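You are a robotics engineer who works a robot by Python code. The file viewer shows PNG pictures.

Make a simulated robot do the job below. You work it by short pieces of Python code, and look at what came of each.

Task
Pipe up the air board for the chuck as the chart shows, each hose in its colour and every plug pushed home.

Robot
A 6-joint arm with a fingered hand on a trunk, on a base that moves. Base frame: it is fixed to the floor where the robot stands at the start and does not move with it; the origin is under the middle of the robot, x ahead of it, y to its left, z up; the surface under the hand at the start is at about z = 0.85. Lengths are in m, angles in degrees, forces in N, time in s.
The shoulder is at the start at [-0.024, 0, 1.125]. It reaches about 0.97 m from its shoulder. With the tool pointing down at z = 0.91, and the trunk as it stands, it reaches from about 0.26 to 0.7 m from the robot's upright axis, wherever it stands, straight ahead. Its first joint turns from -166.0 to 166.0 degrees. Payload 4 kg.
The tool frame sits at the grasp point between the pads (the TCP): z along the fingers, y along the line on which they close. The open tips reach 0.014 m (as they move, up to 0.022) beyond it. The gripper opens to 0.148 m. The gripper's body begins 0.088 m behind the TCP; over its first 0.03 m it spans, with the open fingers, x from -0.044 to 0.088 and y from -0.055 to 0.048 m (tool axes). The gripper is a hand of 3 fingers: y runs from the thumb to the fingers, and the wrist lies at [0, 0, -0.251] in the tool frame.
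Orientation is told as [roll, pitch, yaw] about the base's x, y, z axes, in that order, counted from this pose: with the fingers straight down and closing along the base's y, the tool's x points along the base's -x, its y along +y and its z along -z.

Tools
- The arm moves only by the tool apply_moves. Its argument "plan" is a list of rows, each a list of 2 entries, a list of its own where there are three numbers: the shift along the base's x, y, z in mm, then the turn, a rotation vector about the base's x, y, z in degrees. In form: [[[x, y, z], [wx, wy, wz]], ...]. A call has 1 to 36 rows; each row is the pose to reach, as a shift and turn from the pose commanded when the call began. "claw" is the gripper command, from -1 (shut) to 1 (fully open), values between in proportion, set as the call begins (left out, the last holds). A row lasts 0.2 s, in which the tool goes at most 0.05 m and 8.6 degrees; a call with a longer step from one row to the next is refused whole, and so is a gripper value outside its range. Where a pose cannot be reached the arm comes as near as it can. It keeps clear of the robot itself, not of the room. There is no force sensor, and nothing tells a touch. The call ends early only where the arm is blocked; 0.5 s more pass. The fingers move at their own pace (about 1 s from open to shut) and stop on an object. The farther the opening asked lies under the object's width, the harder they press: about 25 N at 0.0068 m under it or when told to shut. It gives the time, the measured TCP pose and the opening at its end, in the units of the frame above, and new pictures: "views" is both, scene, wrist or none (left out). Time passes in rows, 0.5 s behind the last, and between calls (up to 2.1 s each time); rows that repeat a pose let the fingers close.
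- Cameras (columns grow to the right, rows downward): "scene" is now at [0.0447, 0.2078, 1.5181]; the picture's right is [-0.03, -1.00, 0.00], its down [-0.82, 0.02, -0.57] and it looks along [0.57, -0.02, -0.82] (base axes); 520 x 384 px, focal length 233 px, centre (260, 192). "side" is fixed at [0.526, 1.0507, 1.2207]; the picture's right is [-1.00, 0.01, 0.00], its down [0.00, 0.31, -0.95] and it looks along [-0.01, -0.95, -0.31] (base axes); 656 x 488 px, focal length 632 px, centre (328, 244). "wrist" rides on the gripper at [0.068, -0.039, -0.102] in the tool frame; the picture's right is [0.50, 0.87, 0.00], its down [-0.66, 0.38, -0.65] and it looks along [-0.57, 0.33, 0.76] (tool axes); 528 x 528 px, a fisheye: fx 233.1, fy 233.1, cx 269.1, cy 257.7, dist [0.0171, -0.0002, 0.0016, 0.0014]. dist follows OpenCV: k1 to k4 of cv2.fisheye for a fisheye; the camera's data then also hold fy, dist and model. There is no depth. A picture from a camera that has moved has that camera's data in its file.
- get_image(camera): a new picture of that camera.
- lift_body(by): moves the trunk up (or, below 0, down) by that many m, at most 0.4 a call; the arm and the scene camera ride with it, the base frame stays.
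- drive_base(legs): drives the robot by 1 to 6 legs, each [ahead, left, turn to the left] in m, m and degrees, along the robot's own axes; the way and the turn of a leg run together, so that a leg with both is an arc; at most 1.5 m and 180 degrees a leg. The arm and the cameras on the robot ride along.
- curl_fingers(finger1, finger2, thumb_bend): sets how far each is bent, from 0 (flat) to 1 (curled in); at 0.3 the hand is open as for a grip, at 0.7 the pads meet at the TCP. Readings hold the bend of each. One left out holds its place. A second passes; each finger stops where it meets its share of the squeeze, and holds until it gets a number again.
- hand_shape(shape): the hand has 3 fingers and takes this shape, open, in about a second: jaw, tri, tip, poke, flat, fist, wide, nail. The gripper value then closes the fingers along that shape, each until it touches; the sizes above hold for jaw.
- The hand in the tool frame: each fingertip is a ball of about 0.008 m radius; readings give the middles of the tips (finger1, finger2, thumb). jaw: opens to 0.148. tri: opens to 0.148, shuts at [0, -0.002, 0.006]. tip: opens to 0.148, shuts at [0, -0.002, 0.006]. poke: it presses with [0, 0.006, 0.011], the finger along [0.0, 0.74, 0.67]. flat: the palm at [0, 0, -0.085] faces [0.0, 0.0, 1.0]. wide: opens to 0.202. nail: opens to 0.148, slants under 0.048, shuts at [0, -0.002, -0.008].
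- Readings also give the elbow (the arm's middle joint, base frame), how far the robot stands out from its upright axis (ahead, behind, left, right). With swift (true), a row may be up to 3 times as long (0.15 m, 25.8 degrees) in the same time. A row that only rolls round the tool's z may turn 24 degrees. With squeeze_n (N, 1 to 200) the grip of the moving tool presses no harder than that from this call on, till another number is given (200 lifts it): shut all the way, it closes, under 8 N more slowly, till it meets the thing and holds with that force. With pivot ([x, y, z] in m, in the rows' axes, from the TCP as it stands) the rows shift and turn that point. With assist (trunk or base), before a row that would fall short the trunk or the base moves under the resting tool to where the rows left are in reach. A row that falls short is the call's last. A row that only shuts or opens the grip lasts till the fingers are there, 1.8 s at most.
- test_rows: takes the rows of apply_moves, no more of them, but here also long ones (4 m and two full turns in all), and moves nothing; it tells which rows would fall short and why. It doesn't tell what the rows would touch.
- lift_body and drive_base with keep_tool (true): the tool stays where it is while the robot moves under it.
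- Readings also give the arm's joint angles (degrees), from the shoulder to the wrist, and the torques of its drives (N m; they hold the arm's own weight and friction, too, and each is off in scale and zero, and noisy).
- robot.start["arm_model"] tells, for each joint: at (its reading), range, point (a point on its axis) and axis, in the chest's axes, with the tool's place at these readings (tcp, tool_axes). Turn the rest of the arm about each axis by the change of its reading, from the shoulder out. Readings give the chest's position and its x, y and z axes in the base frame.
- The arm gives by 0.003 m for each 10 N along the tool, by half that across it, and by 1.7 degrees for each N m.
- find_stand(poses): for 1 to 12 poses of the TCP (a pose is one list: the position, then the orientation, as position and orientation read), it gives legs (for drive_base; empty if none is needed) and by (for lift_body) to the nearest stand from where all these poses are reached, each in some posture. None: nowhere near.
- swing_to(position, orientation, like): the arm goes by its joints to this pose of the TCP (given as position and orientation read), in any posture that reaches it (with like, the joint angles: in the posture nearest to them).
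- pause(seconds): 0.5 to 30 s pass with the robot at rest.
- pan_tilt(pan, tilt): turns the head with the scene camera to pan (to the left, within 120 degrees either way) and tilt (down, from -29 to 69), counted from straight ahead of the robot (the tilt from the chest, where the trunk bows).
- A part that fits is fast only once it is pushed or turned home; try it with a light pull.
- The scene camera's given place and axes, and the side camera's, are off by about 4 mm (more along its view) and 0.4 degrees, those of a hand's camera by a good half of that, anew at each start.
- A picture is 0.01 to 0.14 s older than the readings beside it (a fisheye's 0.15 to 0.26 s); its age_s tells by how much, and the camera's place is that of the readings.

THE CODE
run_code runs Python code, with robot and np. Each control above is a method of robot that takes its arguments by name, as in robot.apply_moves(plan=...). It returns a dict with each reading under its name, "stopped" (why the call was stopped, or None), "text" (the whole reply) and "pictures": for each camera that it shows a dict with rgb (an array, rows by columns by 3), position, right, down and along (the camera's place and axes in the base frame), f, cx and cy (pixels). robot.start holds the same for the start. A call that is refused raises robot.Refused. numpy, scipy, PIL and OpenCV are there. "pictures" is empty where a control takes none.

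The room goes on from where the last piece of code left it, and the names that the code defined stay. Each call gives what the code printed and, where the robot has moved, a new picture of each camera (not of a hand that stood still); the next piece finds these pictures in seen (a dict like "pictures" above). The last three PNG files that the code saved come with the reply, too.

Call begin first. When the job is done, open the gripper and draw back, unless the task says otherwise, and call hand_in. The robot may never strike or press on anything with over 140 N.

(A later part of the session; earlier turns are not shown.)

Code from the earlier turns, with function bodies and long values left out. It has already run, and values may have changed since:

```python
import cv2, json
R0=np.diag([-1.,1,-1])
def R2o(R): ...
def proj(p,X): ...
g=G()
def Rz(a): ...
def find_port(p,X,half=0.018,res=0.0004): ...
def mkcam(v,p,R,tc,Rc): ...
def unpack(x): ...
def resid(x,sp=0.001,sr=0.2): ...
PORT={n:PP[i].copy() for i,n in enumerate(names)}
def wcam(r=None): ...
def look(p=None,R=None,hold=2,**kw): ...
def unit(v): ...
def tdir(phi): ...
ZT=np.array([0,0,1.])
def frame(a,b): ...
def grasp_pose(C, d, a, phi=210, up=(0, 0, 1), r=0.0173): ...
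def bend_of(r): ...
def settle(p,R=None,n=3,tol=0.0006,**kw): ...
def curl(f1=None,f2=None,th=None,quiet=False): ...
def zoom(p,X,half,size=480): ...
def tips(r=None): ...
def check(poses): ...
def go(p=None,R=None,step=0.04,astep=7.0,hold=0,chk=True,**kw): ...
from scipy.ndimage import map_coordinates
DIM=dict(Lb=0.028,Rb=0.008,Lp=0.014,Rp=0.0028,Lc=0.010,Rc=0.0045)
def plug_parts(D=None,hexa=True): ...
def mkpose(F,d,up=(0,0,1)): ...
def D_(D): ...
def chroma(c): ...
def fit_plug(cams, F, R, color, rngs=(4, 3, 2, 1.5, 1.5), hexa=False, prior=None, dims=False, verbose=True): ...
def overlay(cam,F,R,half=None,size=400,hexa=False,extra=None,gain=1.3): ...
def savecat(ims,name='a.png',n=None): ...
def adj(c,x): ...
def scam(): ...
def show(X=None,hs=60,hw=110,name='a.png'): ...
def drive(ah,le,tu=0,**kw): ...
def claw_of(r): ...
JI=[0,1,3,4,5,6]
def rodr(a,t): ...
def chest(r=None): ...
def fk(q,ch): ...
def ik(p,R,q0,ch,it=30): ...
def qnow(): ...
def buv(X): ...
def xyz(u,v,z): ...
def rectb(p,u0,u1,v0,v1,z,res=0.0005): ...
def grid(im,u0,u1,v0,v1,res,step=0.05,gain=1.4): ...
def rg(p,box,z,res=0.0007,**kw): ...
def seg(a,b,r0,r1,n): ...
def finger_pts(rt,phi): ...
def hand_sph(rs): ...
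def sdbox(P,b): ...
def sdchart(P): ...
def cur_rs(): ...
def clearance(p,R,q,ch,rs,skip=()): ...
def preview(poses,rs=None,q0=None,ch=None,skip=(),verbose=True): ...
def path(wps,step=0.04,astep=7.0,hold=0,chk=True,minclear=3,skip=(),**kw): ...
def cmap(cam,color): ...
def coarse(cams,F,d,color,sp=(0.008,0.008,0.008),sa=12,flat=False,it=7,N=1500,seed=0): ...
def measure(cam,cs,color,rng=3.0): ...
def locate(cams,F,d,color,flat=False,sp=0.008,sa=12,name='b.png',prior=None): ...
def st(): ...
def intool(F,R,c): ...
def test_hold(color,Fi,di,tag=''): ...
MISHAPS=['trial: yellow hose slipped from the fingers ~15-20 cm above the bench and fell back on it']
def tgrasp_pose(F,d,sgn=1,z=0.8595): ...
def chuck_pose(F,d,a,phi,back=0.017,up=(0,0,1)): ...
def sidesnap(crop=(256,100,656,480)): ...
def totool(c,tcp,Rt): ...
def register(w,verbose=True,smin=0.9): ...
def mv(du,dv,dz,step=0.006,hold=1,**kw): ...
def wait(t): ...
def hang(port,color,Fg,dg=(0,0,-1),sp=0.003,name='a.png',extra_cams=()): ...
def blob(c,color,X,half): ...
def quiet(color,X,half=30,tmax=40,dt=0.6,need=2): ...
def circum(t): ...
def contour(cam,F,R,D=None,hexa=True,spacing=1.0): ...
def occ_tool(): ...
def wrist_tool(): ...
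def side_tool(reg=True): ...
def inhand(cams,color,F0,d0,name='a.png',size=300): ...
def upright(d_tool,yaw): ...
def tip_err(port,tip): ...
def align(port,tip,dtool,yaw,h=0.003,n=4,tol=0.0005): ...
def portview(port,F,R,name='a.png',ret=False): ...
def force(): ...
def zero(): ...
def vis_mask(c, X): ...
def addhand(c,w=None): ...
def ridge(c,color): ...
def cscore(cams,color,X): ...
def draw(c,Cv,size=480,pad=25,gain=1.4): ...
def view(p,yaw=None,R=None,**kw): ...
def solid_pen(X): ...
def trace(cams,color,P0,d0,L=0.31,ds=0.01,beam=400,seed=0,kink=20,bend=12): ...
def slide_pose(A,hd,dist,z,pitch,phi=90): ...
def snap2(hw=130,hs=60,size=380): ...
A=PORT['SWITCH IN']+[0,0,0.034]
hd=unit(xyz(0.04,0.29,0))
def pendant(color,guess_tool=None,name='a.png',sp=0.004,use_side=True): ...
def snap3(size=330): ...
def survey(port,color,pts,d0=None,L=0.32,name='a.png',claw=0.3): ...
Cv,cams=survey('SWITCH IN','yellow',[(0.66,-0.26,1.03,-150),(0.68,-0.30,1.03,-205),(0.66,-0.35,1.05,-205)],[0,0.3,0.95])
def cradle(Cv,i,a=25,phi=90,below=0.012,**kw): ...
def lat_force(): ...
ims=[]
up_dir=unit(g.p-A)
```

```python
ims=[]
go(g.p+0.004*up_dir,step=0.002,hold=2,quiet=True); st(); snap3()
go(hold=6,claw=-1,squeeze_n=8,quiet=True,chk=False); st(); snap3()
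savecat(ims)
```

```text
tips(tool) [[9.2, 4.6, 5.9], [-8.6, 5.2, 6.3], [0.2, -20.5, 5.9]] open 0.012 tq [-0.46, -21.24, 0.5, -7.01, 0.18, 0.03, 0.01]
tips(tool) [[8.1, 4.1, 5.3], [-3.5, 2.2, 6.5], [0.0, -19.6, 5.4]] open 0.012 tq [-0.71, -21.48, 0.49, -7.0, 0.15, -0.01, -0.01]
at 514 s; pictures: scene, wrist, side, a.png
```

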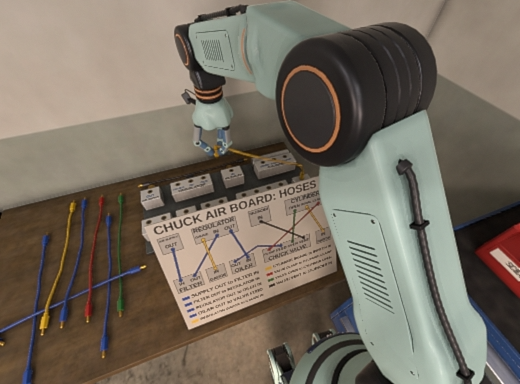

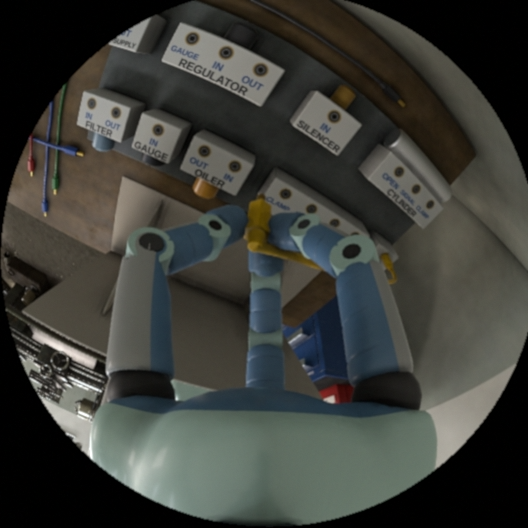

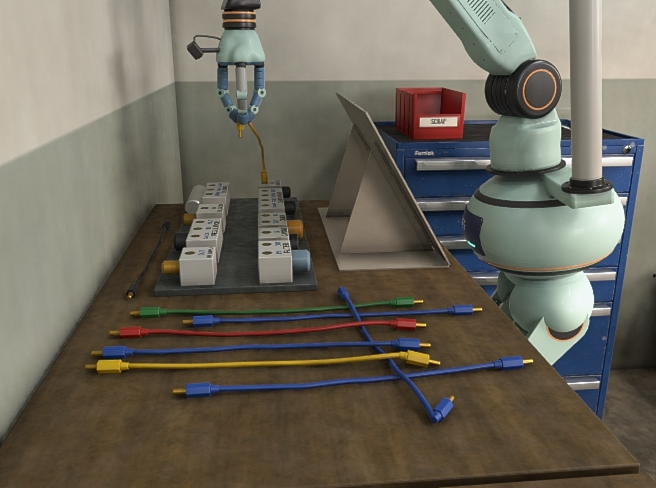

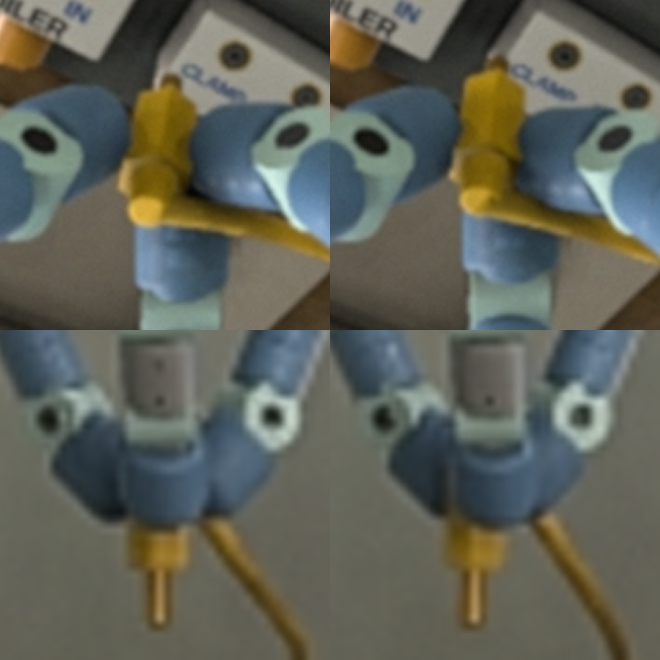

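```python
ims=[]
def cstate():
    t=np.array(g.last['fingertips']); c=circum(t); v=t[:,:2]-c
    print('tips',(t*1000).round(1).tolist(),'centre',(c*1000).round(1),'R %.1f'%(np.linalg.norm(v[0])*1000),'angles',np.degrees(np.arctan2(v[:,1],v[:,0])).round(0))
go(hold=0,squeeze_n=5,quiet=True,chk=False)
curl(bend_of(0.009),bend_of(0.009),None,quiet=True); cstate(); snap3()
curl(None,None,bend_of(0.0165),quiet=True); wait(0.5); cstate(); snap3()
savecat(ims)
```

```text
tips [[10.1, 5.6, 7.3], [-8.6, 4.5, 7.0], [0.2, -17.5, 5.5]] centre [ 1.3 -4.3] R 13.2 angles [ 48. 138. -95.]
tips [[9.3, 7.0, 7.3], [-7.3, 4.3, 6.9], [0.0, -16.4, 6.7]] centre [ 2.5 -3.9] R 12.8 angles [  58.  140. -101.]
at 517 s; pictures: scene, wrist, side, a.png
```

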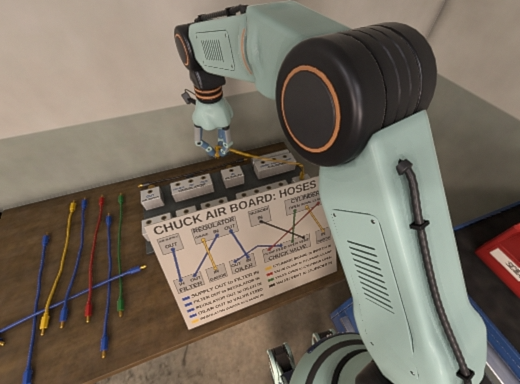

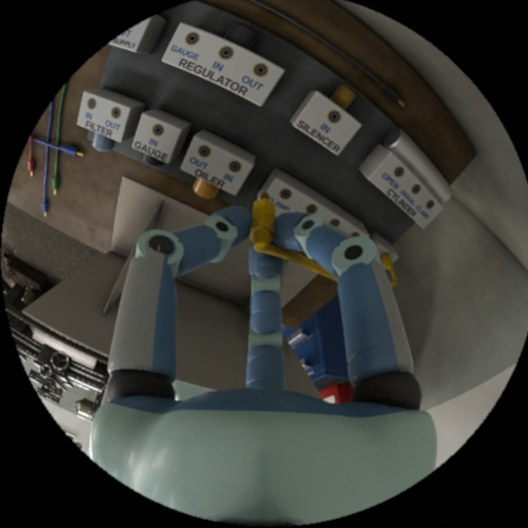

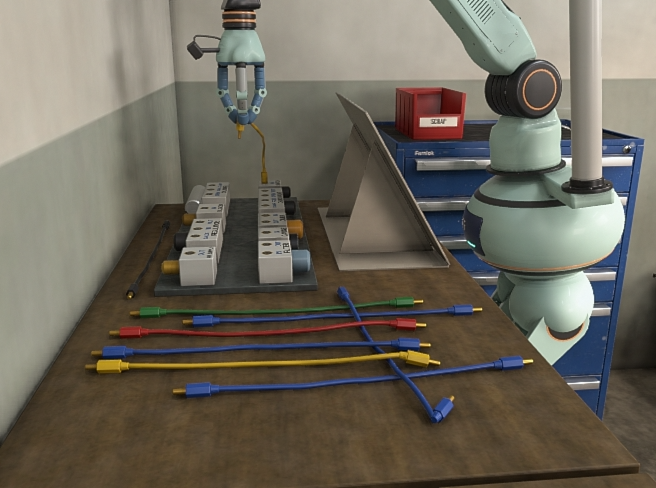

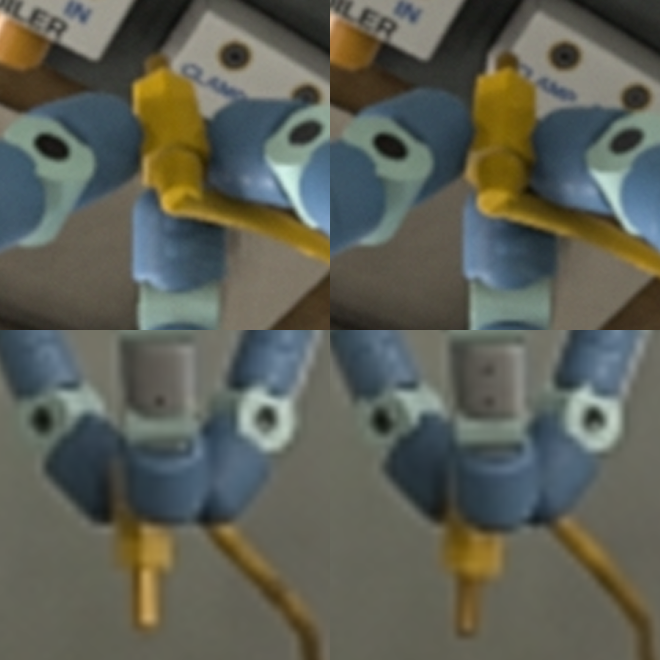

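```python
ims=[]
curl(None,None,bend_of(0.025),quiet=True); wait(1.0); cstate(); snap3()
curl(bend_of(0.008),bend_of(0.008),None,quiet=True); wait(1.0); cstate(); snap3()
savecat(ims)
```

```text
tips [[8.8, 5.8, 5.1], [-9.2, 5.2, 7.1], [0.1, -26.9, 6.8]] centre [ 0.3 -9.4] R 17.5 angles [ 61. 123. -91.]
tips [[7.9, 4.1, 7.0], [-9.2, 3.8, 6.7], [-0.6, -26.3, 6.0]] centre [ -0.4 -10. ] R 16.3 angles [ 59. 123. -91.]
at 521 s; pictures: scene, wrist, side, a.png
```

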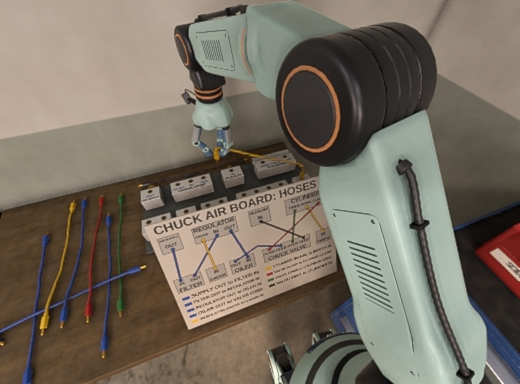

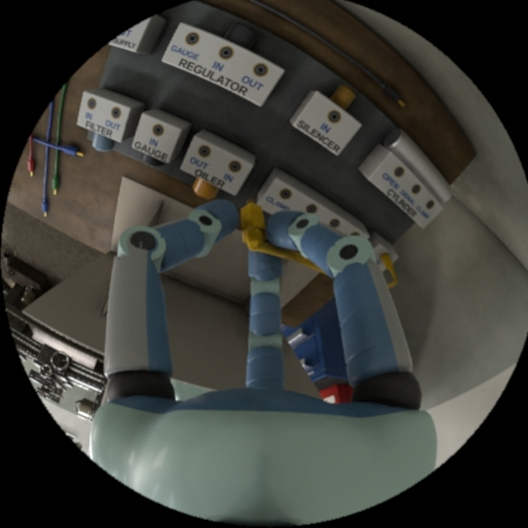

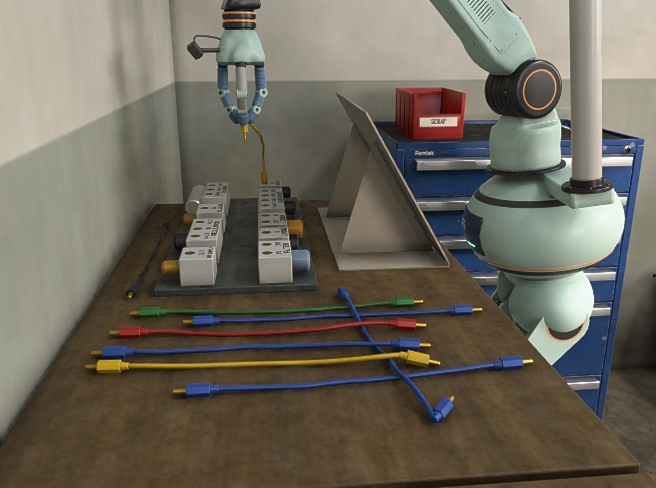

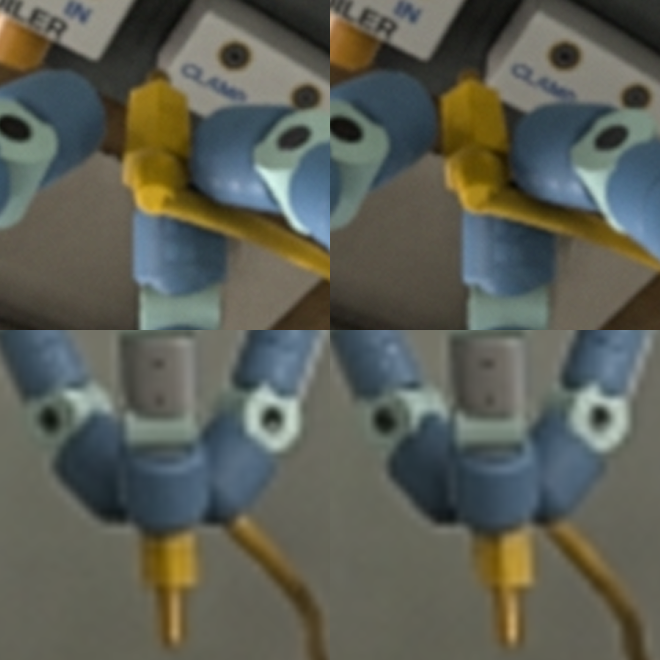

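```python
ims=[]
wait(2); snap3()
curl(None,None,bend_of(0.0195),quiet=True); wait(0.5); cstate(); snap3()
curl(None,None,bend_of(0.014),quiet=True); wait(0.5); cstate(); snap3()
savecat(ims)
```

```text
tips [[6.7, 4.1, 5.4], [-7.8, 4.0, 6.0], [-0.6, -20.4, 6.0]] centre [-0.5 -7.1] R 13.3 angles [ 57. 123. -91.]
tips [[9.1, 3.9, 6.8], [-6.8, 4.6, 6.9], [-0.1, -21.1, 7.4]] centre [ 0.6 -7.2] R 13.9 angles [ 53. 122. -93.]
at 526 s; pictures: scene, wrist, side, a.png
```

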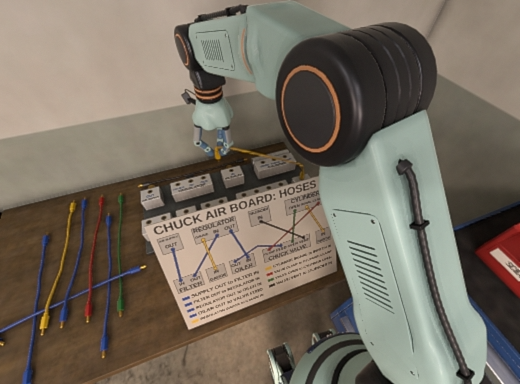

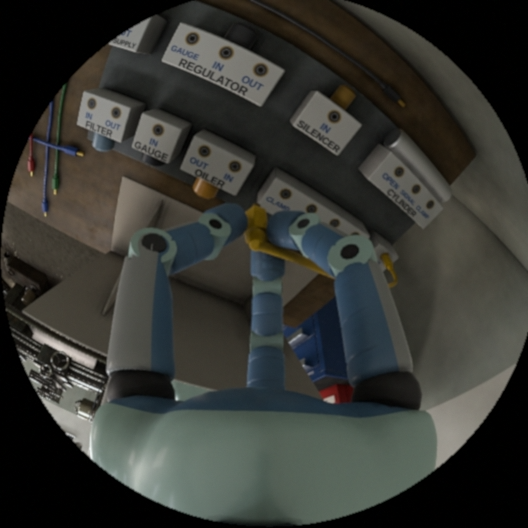

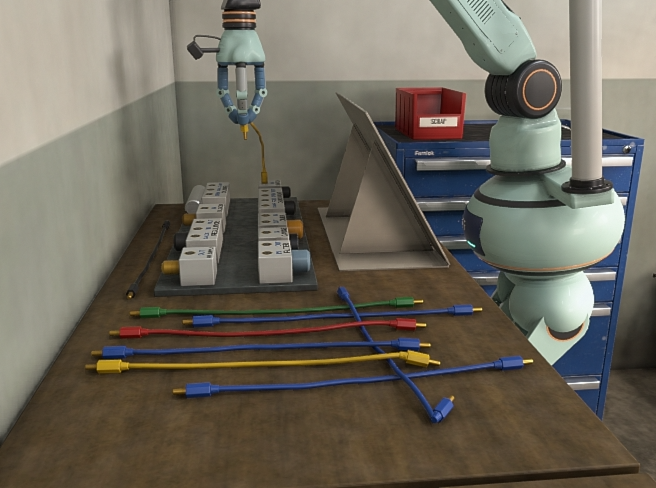

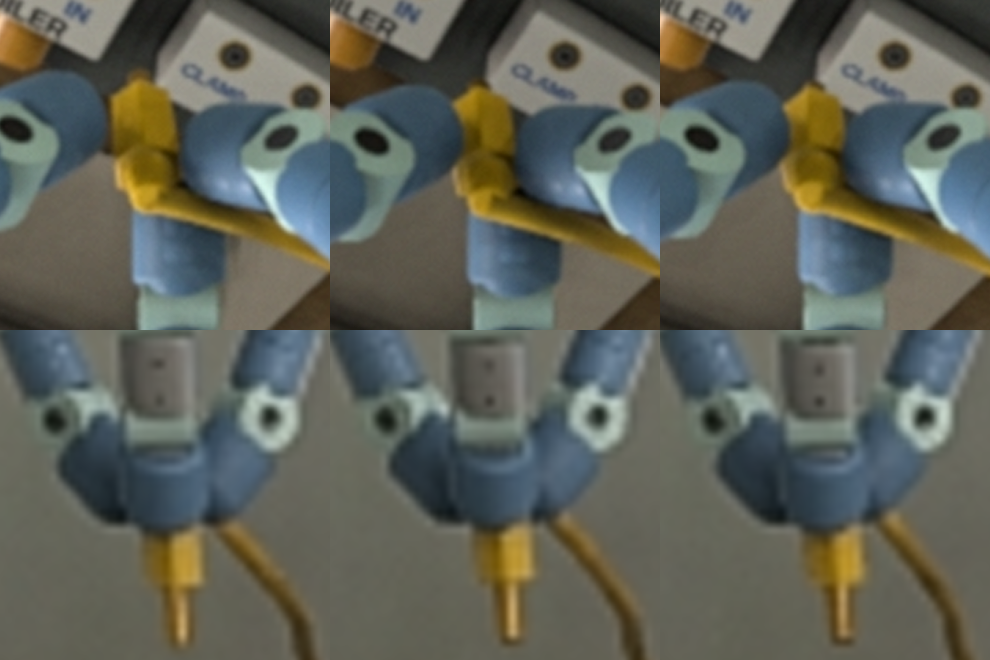

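```python
ims=[]
curl(None,None,bend_of(0.010),quiet=True); cstate()
for r_ in (0.0095,0.011,0.012):
    curl(bend_of(r_),bend_of(r_),None,quiet=True); cstate(); snap3()
savecat(ims)
```

```text
tips [[6.3, 4.5, 5.8], [-8.4, 3.3, 6.1], [0.5, -20.8, 7.7]] centre [-0.1 -7.3] R 13.5 angles [ 61. 128. -87.]
tips [[7.5, 5.9, 6.1], [-8.9, 4.9, 6.3], [0.1, -20.6, 9.1]] centre [ 0.  -6.3] R 14.3 angles [ 58. 129. -90.]
tips [[11.4, 6.4, 5.7], [-10.8, 6.5, 7.6], [-0.8, -17.2, 8.4]] centre [ 0.3 -2.8] R 14.4 angles [ 40. 140. -94.]
tips [[12.4, 6.7, 5.9], [-11.5, 7.8, 5.9], [-0.2, -16.5, 8.8]] centre [ 0.  -1.6] R 14.9 angles [ 34. 141. -91.]
at 531 s; pictures: scene, wrist, side, a.png
```

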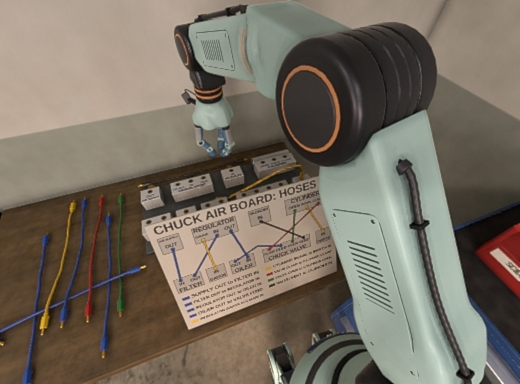

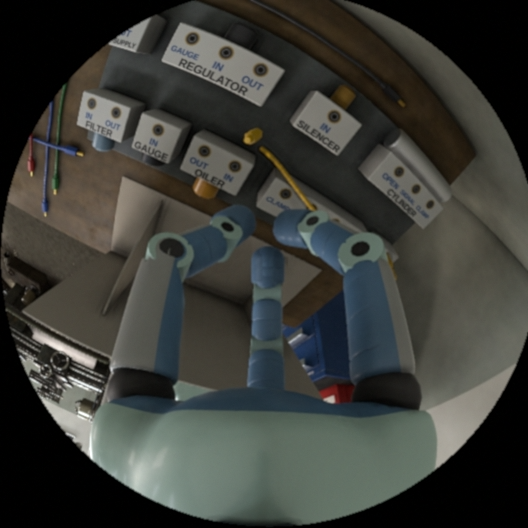

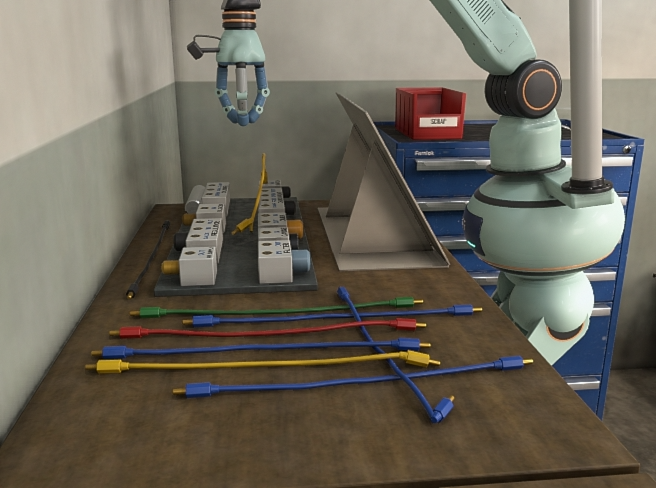

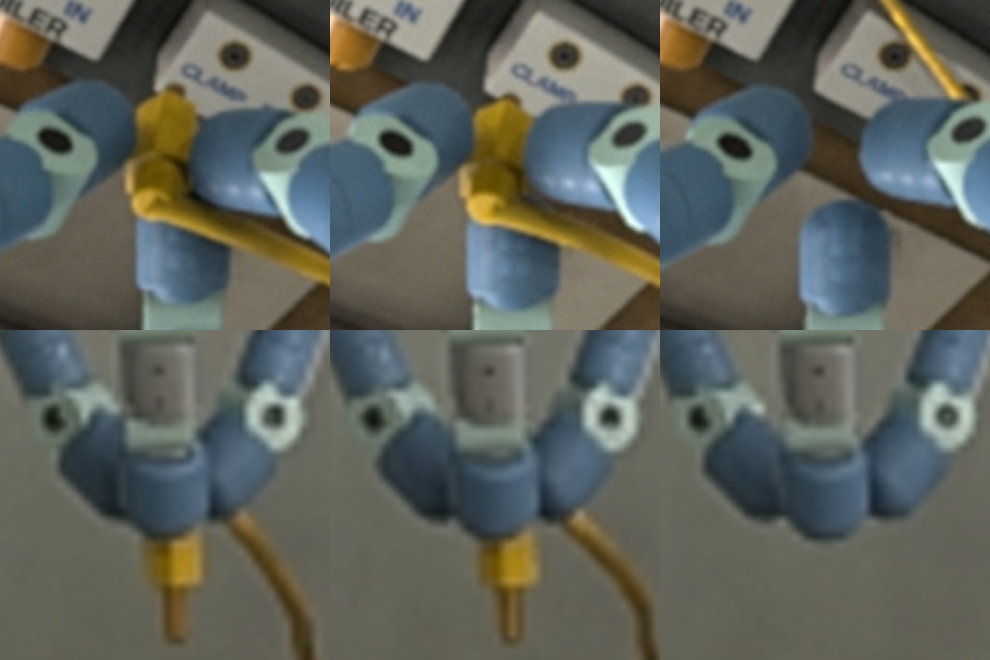

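```python
MISHAPS.append('same free end fell into the lane a second time while re-centring it in the fingers')
go(hold=2,claw=0.3,quiet=True); wait(3)
Cv,cams=survey('SWITCH IN','yellow',[(0.66,-0.26,1.03,-150),(0.68,-0.30,1.03,-205),(0.66,-0.35,1.05,-205)],[0,0.3,0.95],name='b.png')
cradle(Cv,15)
for dist,z,pit in [(0.15,0.965,45),(0.21,0.972,45),(0.255,0.985,48),(0.267,1.01,60)]:
    go(*slide_pose(A,hd,dist,z,pit),step=0.006,astep=3,quiet=True); print('side force %.1f'%lat_force())
    if abs(lat_force())>5: raise RuntimeError('tension')
curl(None,None,bend_of(0.036),quiet=True)
for dist,z,pit in [(0.258,1.05,78),(0.246,1.09,89.9)]:
    p_,R_=slide_pose(A,hd,dist,z,pit)
    go(p_,Rz(6 if pit>80 else 3)@R_,step=0.006,astep=3,hold=1,quiet=True); print('side force %.1f'%lat_force())
wait(2); st(); ims=[]; snap3(); savecat(ims)
```

```text
[[616.0, -450.0, 941.0], [616.0, -435.0, 966.0], [614.0, -408.0, 977.0], [616.0, -378.0, 979.0], [618.0, -348.0, 974.0], [618.0, -321.0, 963.0], [621.0, -295.0, 948.0], [627.0, -270.0, 933.0], [633.0, -246.0, 916.0], [640.0, -222.0, 900.0], [645.0, -198.0, 883.0]]
cradle at [ 0.6179 -0.3211  0.9627] [ 0.0274  0.8813 -0.4717]
side force -0.4
side force -0.7
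side force -1.4
side force -3.7
side force -2.8
side force -2.4
tips(tool) [[5.9, 3.2, 4.8], [-6.2, 3.9, 6.4], [-0.4, -37.6, 5.5]] open 0.0266 tq [-0.71, -21.24, 0.27, -7.04, 0.14, -0.01, 0.04]
at 563 s; pictures: scene, wrist, side, b.png, a.png
```

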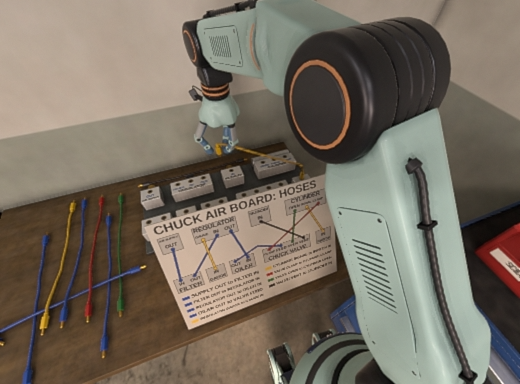

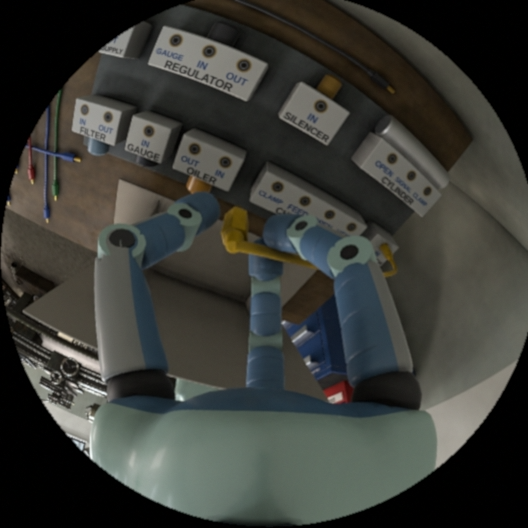

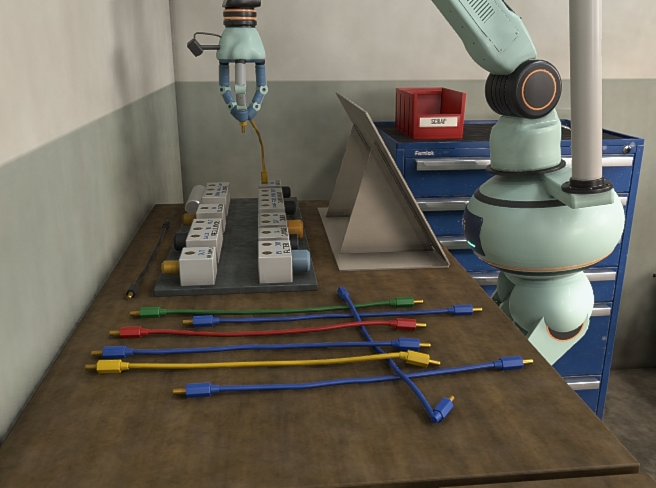

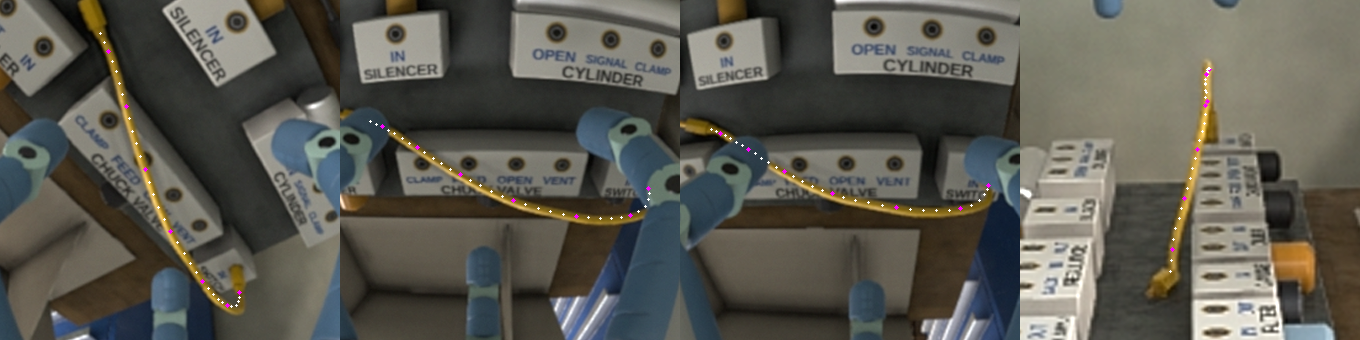

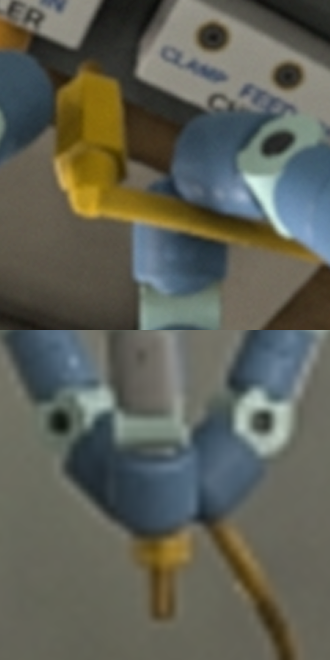

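```python
def coarse(cams,F,d,color,sp=(0.008,0.008,0.008),sa=12,flat=False,it=7,N=1200,seed=0):
    rs=np.random.RandomState(seed); F=np.array(F,float); d=unit(d); sp=np.array(sp,float)*np.ones(3); sa=np.radians(sa)
    Lb,Lp=DIM['Lb'],DIM['Lp']
    bi=[(x,y) for x in np.linspace(-Lb+0.003,-0.002,5) for y in(-0.005,0,0.005)]; pi=[(x,0) for x in np.linspace(0.004,Lp-0.002,5)]
    bo=[(x,y) for x in np.linspace(-Lb+0.003,-0.003,5) for y in(-0.0105,0.0105)]+[(0.005,0.006),(0.005,-0.006),(-Lb-0.007,0.0075),(-Lb-0.007,-0.0075),(0.008,0)]
    po=[(x,y) for x in (0.007,0.012) for y in(-0.0055,0.0055)]+[(Lp+0.004,0),(Lp+0.006,0)]
    ci=[(-Lb-0.003,0),(-Lb-0.007,0)]
    masks=[]
    for c in cams:
        m=np.ones(c['rgb'].shape[:2],np.uint8); dF=np.linalg.norm(F-0.013*d-c['position'])
        for sp_ in c.get('occ',[]):
            dd=np.linalg.norm(sp_[:3]-c['position'])
            if dd<dF+0.002: q=proj(c,sp_[:3]); cv2.circle(m,(int(q[0]*16),int(q[1]*16)),int(16*c['f']*sp_[3]/dd),0,-1,cv2.LINE_8,4)
        masks.append(m.astype(np.float32))
    def score(Fs,ds):
        tot=0
        for c,mk in zip(cams,masks):
            nn=np.cross(ds,Fs-c['position']); nn/=np.linalg.norm(nn,axis=1,keepdims=True)
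            for pts,col,wt in [(bi,color,1),(ci,color,0.3),(pi,'pin',0.6),(bo,color,-1),(po,'pin',-0.4)]:
                a=np.array(pts); X=Fs[:,None]+a[None,:,0,None]*ds[:,None]+a[None,:,1,None]*nn[:,None]
                uv=proj(c,X); co=[uv[...,1],uv[...,0]]; v=map_coordinates(cmap(c,col),co,order=1); m=map_coordinates(mk,co,order=1)
                tot=tot+wt*(v*m+(1-m)*(0.6 if wt>0 else 0.15)).mean(1)
        return tot/len(cams)
    eF=F[None]; ed=d[None]
    for k in range(it):
        idx=rs.randint(len(eF),size=N); f=0.55**k
        Fs=eF[idx]+rs.randn(N,3)*sp*f; ds=ed[idx]+rs.randn(N,3)*sa*f*np.array([1,1,0 if flat else 1]); ds/=np.linalg.norm(ds,axis=1,keepdims=True)
        Fs=np.vstack([Fs,eF]); ds=np.vstack([ds,ed]); sc=score(Fs,ds)-0.01*(((Fs-F)/sp)**2).sum(1)-0.01*((ds-d)**2).sum(1)/sa**2; b=np.argsort(-sc)[:20]; eF,ed=Fs[b],ds[b]
    return eF[0],ed[0],sc[b[0]]
def pendant(color,Eg,name='a.png',sp=0.005,sa=2,dg=None,size=380):
    w=register(wcam(),False); s=scam(); oc=occ_tool(); cams=[totool(c,w['tcp'],w['Rt']) for c in (w,s)]
    for c in cams: c['occ']=oc
    d=w['Rt'].T@[0,0,-1.] if dg is None else unit(dg); Fg=np.array(Eg)+0.0343*d
    F1,d1,sc=coarse(cams,Fg,d,color,(sp*0.5,sp,sp*0.7),sa)
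    F,R=fit_plug(cams,*mkpose(F1,d1),color,rngs=(2,1.5),prior=lambda F,R:np.r_[(R[:,0]-d)[:2]/np.radians(sa)*1.5,(F-F1)/0.002],verbose=False)
    E=F-0.0343*R[:,0]; print('hose end',(E*1000).round(1),'F',(F*1000).round(1),'tilt',np.degrees(R[:2,0]).round(1),'score %.2f'%sc)
    if name: savecat([overlay(c,F,R,size=size,gain=1.5) for c in cams],name)
    return E,F,R
Et,Fi,Ri=pendant('yellow',[0,-0.02,-0.014],name='b.png')
up_dir=unit(g.p-A)
go(g.p+0.006*up_dir,step=0.002,quiet=True,squeeze_n=8)
curl(bend_of(0.009),bend_of(0.009),bend_of(0.030),quiet=True)
go(g.p+0.006*up_dir,step=0.002,hold=5,quiet=True); cstate()
Et,Fi,Ri=pendant('yellow',[0,-0.010,-0.011])
```

```text
hose end [ -1.1 -18.  -12.3] F [ -2.1 -16.5  22. ] tilt [-1.6  2.6] score 0.99
tips [[8.2, 5.3, 5.8], [-8.6, 5.3, 5.9], [0.1, -30.0, 6.6]] centre [ -0.2 -11.4] R 18.7 angles [ 63. 117. -89.]
hose end [-3.3 -8.5 -9.3] F [-1.6 -8.6 25. ] tilt [ 2.8 -0.1] score 1.10
at 570 s; pictures: scene, wrist, side, b.png, a.png
```

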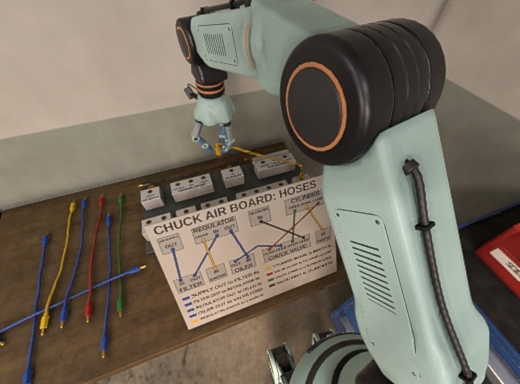

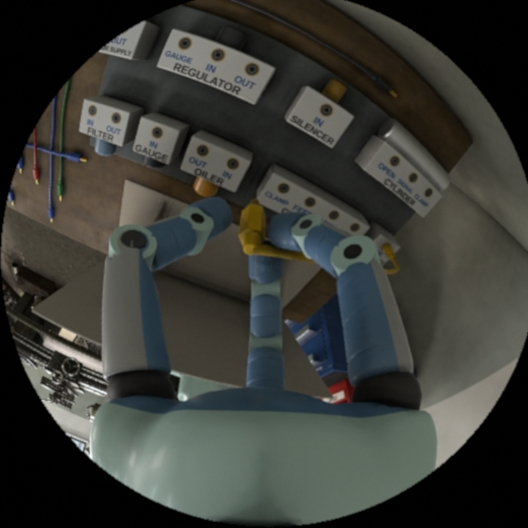

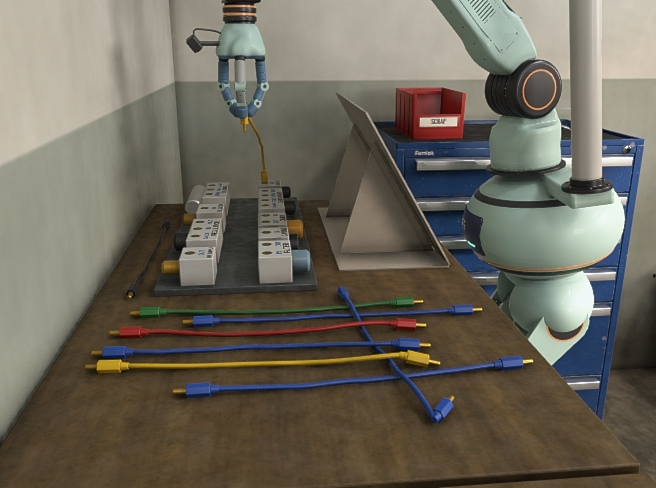

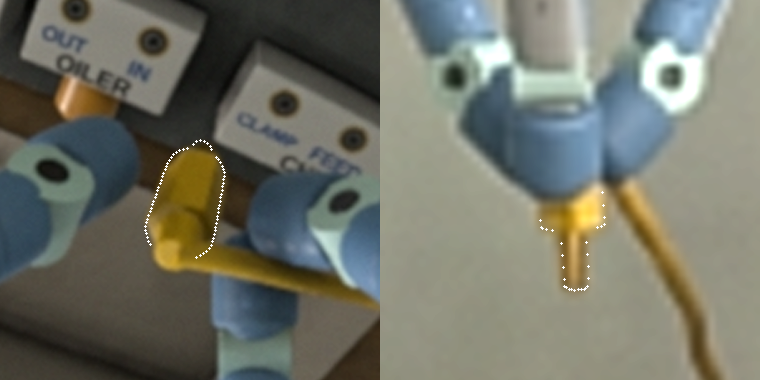

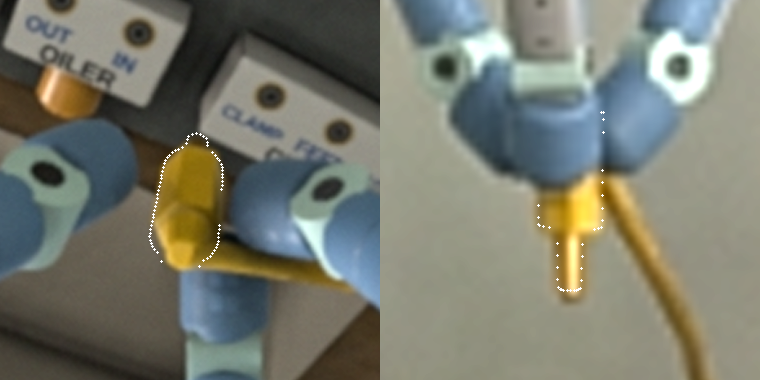

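```python
ims=[]
go(g.p+0.002*up_dir,step=0.002,hold=3,quiet=True)
curl(None,None,bend_of(0.020),quiet=True); cstate(); snap3()
curl(None,None,bend_of(0.013),quiet=True); wait(0.5); cstate(); snap3()
savecat(ims,'b.png')
Et,Fi,Ri=pendant('yellow',[0,-0.005,-0.009],sa=6,sp=0.003)
```

```text
tips [[8.2, 5.3, 5.8], [-8.6, 5.3, 5.9], [-0.3, -22.0, 6.1]] centre [-0.2 -7.1] R 14.9 angles [ 56. 124. -90.]
tips [[9.0, 6.4, 6.3], [-10.4, 5.9, 6.9], [0.1, -16.4, 6.7]] centre [-0.5 -3. ] R 13.4 angles [ 45. 138. -88.]
hose end [-4.1  1.4 -6.4] F [-1.8 -2.  27.6] tilt [ 4.  -5.7] score 1.05
at 575 s; pictures: scene, wrist, side, b.png, a.png
```

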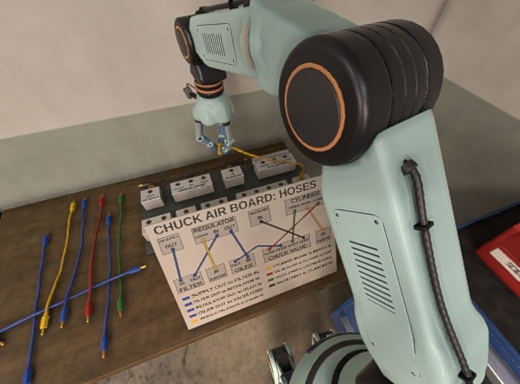

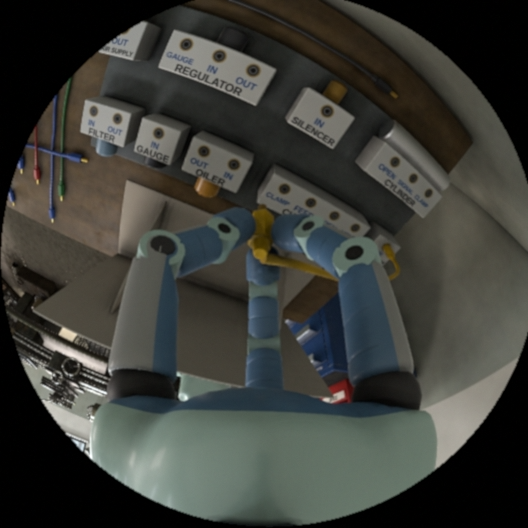

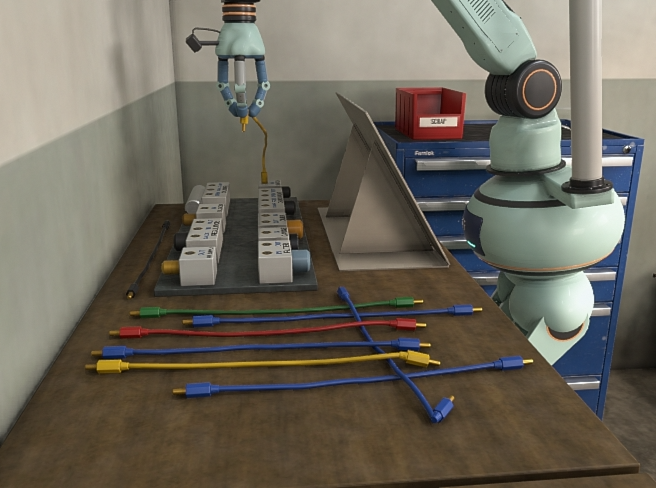

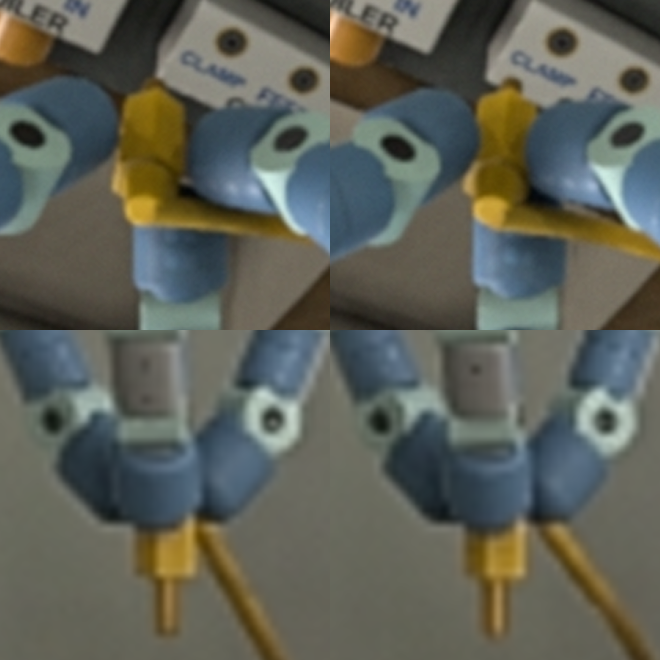

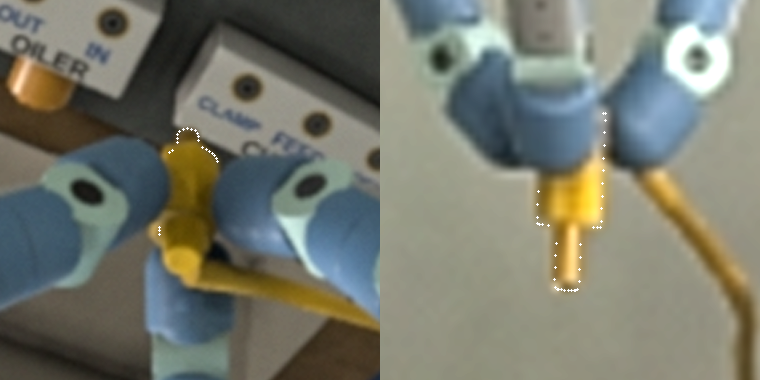

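```python
def polar_path(Aa,goal,z_goal,n=6,yaw_goal=None):
    v0=g.p-Aa; v1=goal-Aa; d0,d1=np.hypot(*v0[:2]),np.hypot(*v1[:2]); h0=np.degrees(np.arctan2(v0[1],v0[0])); h1=np.degrees(np.arctan2(v1[1],v1[0])); dh=(h1-h0+180)%360-180
    y0=R2o(g.R)[2]; y1=y0+dh if yaw_goal is None else yaw_goal; out=[]
    for s in np.linspace(0,1,n+1)[1:]:
        h=np.radians(h0+dh*s); d=d0+(d1-d0)*s; z=g.p[2]+(z_goal-g.p[2])*min(1,s*1.5)
        out.append((np.array([Aa[0]+d*np.cos(h),Aa[1]+d*np.sin(h),z]),Rz(y0+(y1-y0)*s)@R0))
    return out
ims=[]
wp=polar_path(A,PORT['CYL SIGNAL'],0.985)
for k in (2,4,6):
    path(wp[k-2:k],step=0.008,astep=3,hold=1,quiet=True); snap2(hw=150,hs=80); cstate()
savecat([cv2.resize(i_,(340,680)) for i_ in ims]); print(g.last['joint angles'])
```

```text
tips [[8.4, 5.5, 6.9], [-11.9, 5.1, 8.4], [0.0, -13.7, 5.9]] centre [-1.6 -1.6] R 12.3 angles [ 35. 147. -82.]
tips [[8.4, 5.5, 6.9], [-11.9, 5.1, 8.4], [0.0, -13.3, 5.7]] centre [-1.6 -1.3] R 12.1 angles [ 34. 148. -82.]
tips [[8.4, 5.5, 6.9], [-11.9, 5.1, 8.4], [0.0, -13.3, 5.7]] centre [-1.6 -1.3] R 12.1 angles [ 34. 148. -82.]
[1.7, 47.7, 0.0, 52.9, 0.3, 71.7, 142.3]
at 583 s; pictures: scene, wrist, side, a.png
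```

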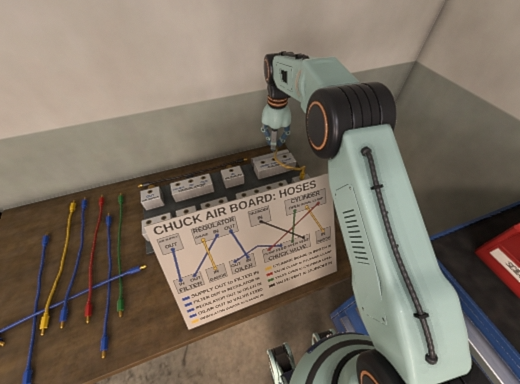

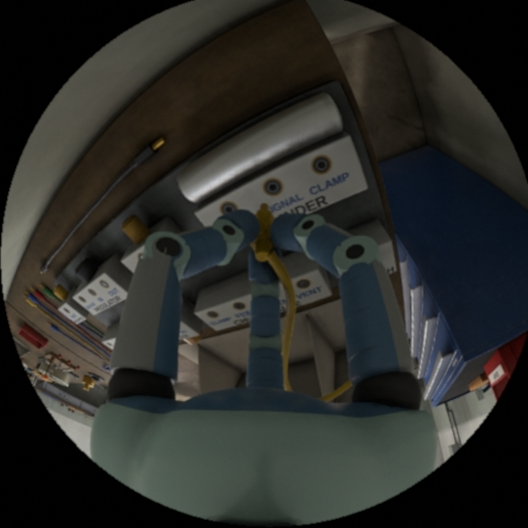

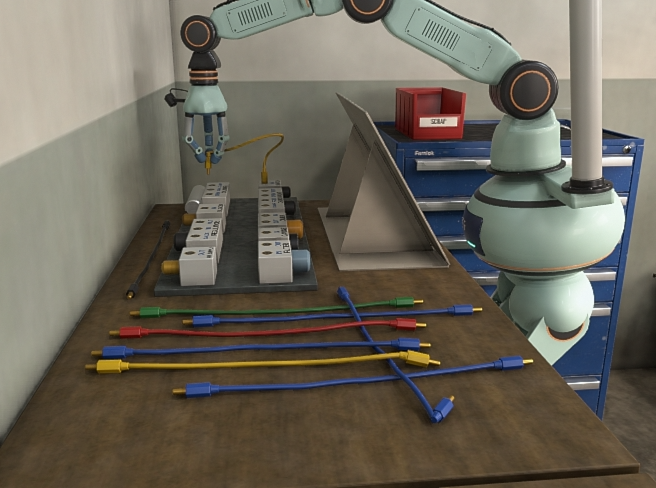

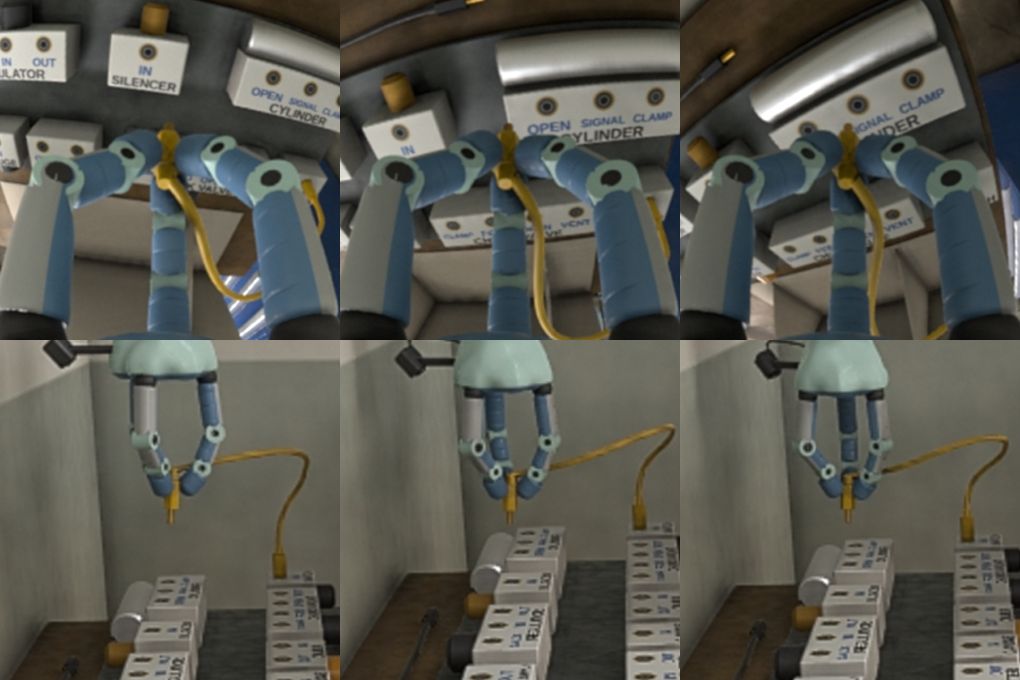

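```python
mv(0,0,-18,squeeze_n=14)
curl(0.70,0.70,0.70,quiet=True); wait(0.5); cstate()
go(hold=4,squeeze_n=22,quiet=True); cstate()
def measure_inhand(color,F0,d0,dyaws=(30,-20),name='a.png'):
    R_=g.R.copy(); cams=[wrist_tool(),side_tool()]
    for dy in dyaws:
        go(None,Rz(dy)@R_,astep=4,hold=2,quiet=True,minclear=-3); cams.append(side_tool())
    if dyaws: go(None,R_,astep=4,hold=2,quiet=True,minclear=-3); cams+=[side_tool(),wrist_tool()]
    F1,d1,sc=coarse(cams,F0,d0,color,(0.002,0.002,0.003),6)
    return inhand(cams,color,F1,d1,name=name,size=230)
def inhand(cams,color,F0,d0,name='a.png',size=300):
    t=np.array(g.last['fingertips']); cc=np.r_[circum(t),t[:,2].mean()]
    def prior(F,R):
        d=R[:,0]; X=F+d*(cc[2]-F[2])/d[2]; return np.r_[(X-cc)[:2]/0.0005]
    F,R=fit_plug(cams,*mkpose(F0,d0),color,rngs=(2,1.5,1.5),prior=prior,verbose=True)
    tip=F+DIM['Lp']*R[:,0]; print('in hand F',(F*1000).round(1),'tip',(tip*1000).round(1),'tilt xy',np.degrees(R[:2,0]).round(1),'centre',(cc*1000).round(1))
    if name: savecat([overlay(c,F,R,size=size,half=0.028*c['f']/np.linalg.norm(c['position']),gain=1.7) for c in cams],name)
    return F,R
Fi,Ri=measure_inhand('yellow',np.array([-0.001,-0.001,0.027]),ZT)
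```

```text
tips [[11.2, 5.1, 6.7], [-9.2, 9.5, 7.5], [-0.2, -11.8, 5.6]] centre [-0.4  0.7] R 12.5 angles [ 21. 135. -89.]
tips [[8.0, 8.6, 7.0], [-13.3, 10.2, 8.5], [0.4, -8.2, 6.6]] centre [-3.1  3.5] R 12.2 angles [ 25. 147. -73.]
fit F [-0.0024  0.0005  0.0276] d [ 0.0282 -0.1657  0.9858] n [20, 34, 27, 28, 30, 19] med px 0.3 
in hand F [-2.4  0.5 27.6] tip [-2. -2. 42.] tilt xy [ 1.6 -9.5] centre [-3.   4.7  7.2]
at 594 s; pictures: scene, wrist, side, a.png
```

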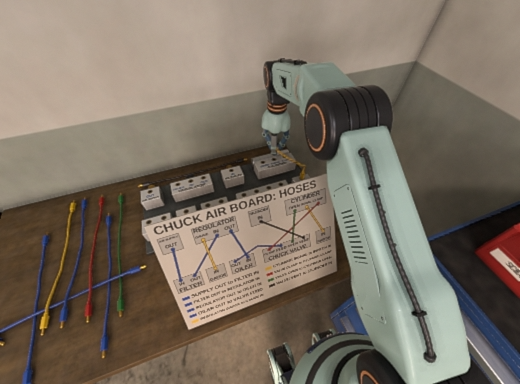

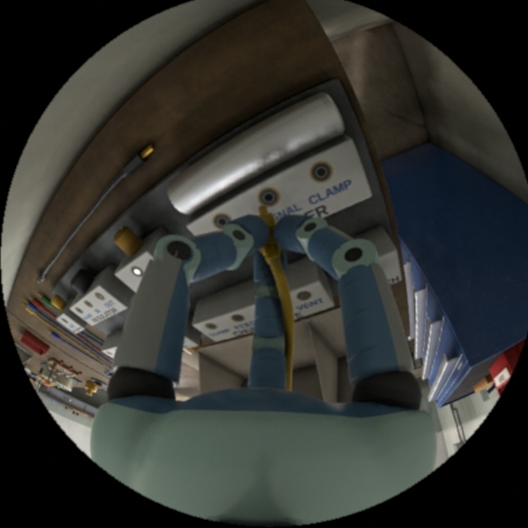

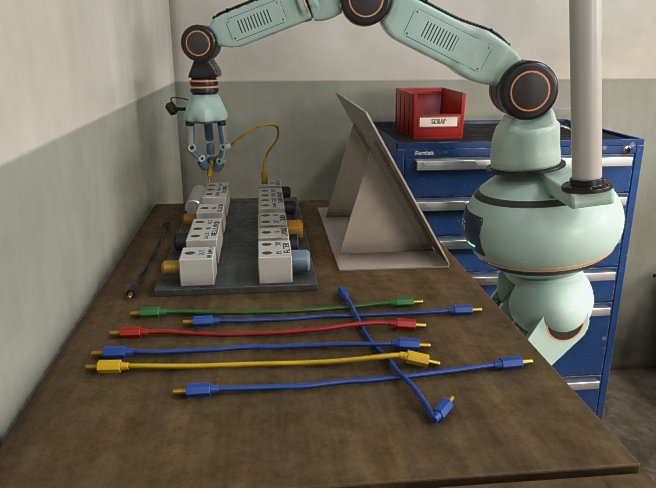

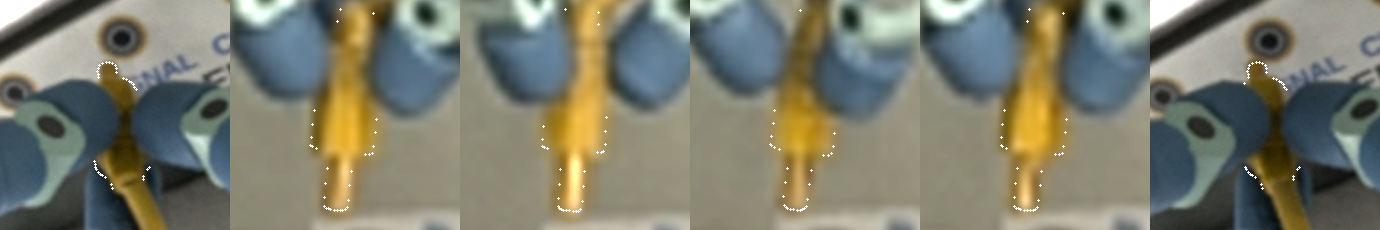

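```python
tip=Fi+DIM['Lp']*Ri[:,0]; yaw=R2o(g.R)[2]
align('CYL SIGNAL',tip,Ri[:,0],yaw,h=0.004); cstate()
Fi,Ri=inhand([wrist_tool(),side_tool()],'yellow',Fi,Ri[:,0],name=None)
portview('CYL SIGNAL',Fi,Ri)
```

```text
tip err uvz [ 1.2 -0.8  4.9]
tip err uvz [ 0.1 -0.4  4.8]
tips [[8.0, 8.6, 7.0], [-13.3, 10.2, 8.5], [-0.4, -6.7, 6.1]] centre [-3.   4.7] R 11.7 angles [ 20. 152. -77.]
fit F [-0.0023  0.0001  0.0284] d [ 0.0451 -0.1931  0.9801] n [20, 30] med px 0.21 
in hand F [-2.3  0.1 28.4] tip [-1.7 -2.7 42.7] tilt xy [  2.6 -11.1] centre [-3.   4.7  7.2]
at 597 s; pictures: scene, wrist, side, a.png
```

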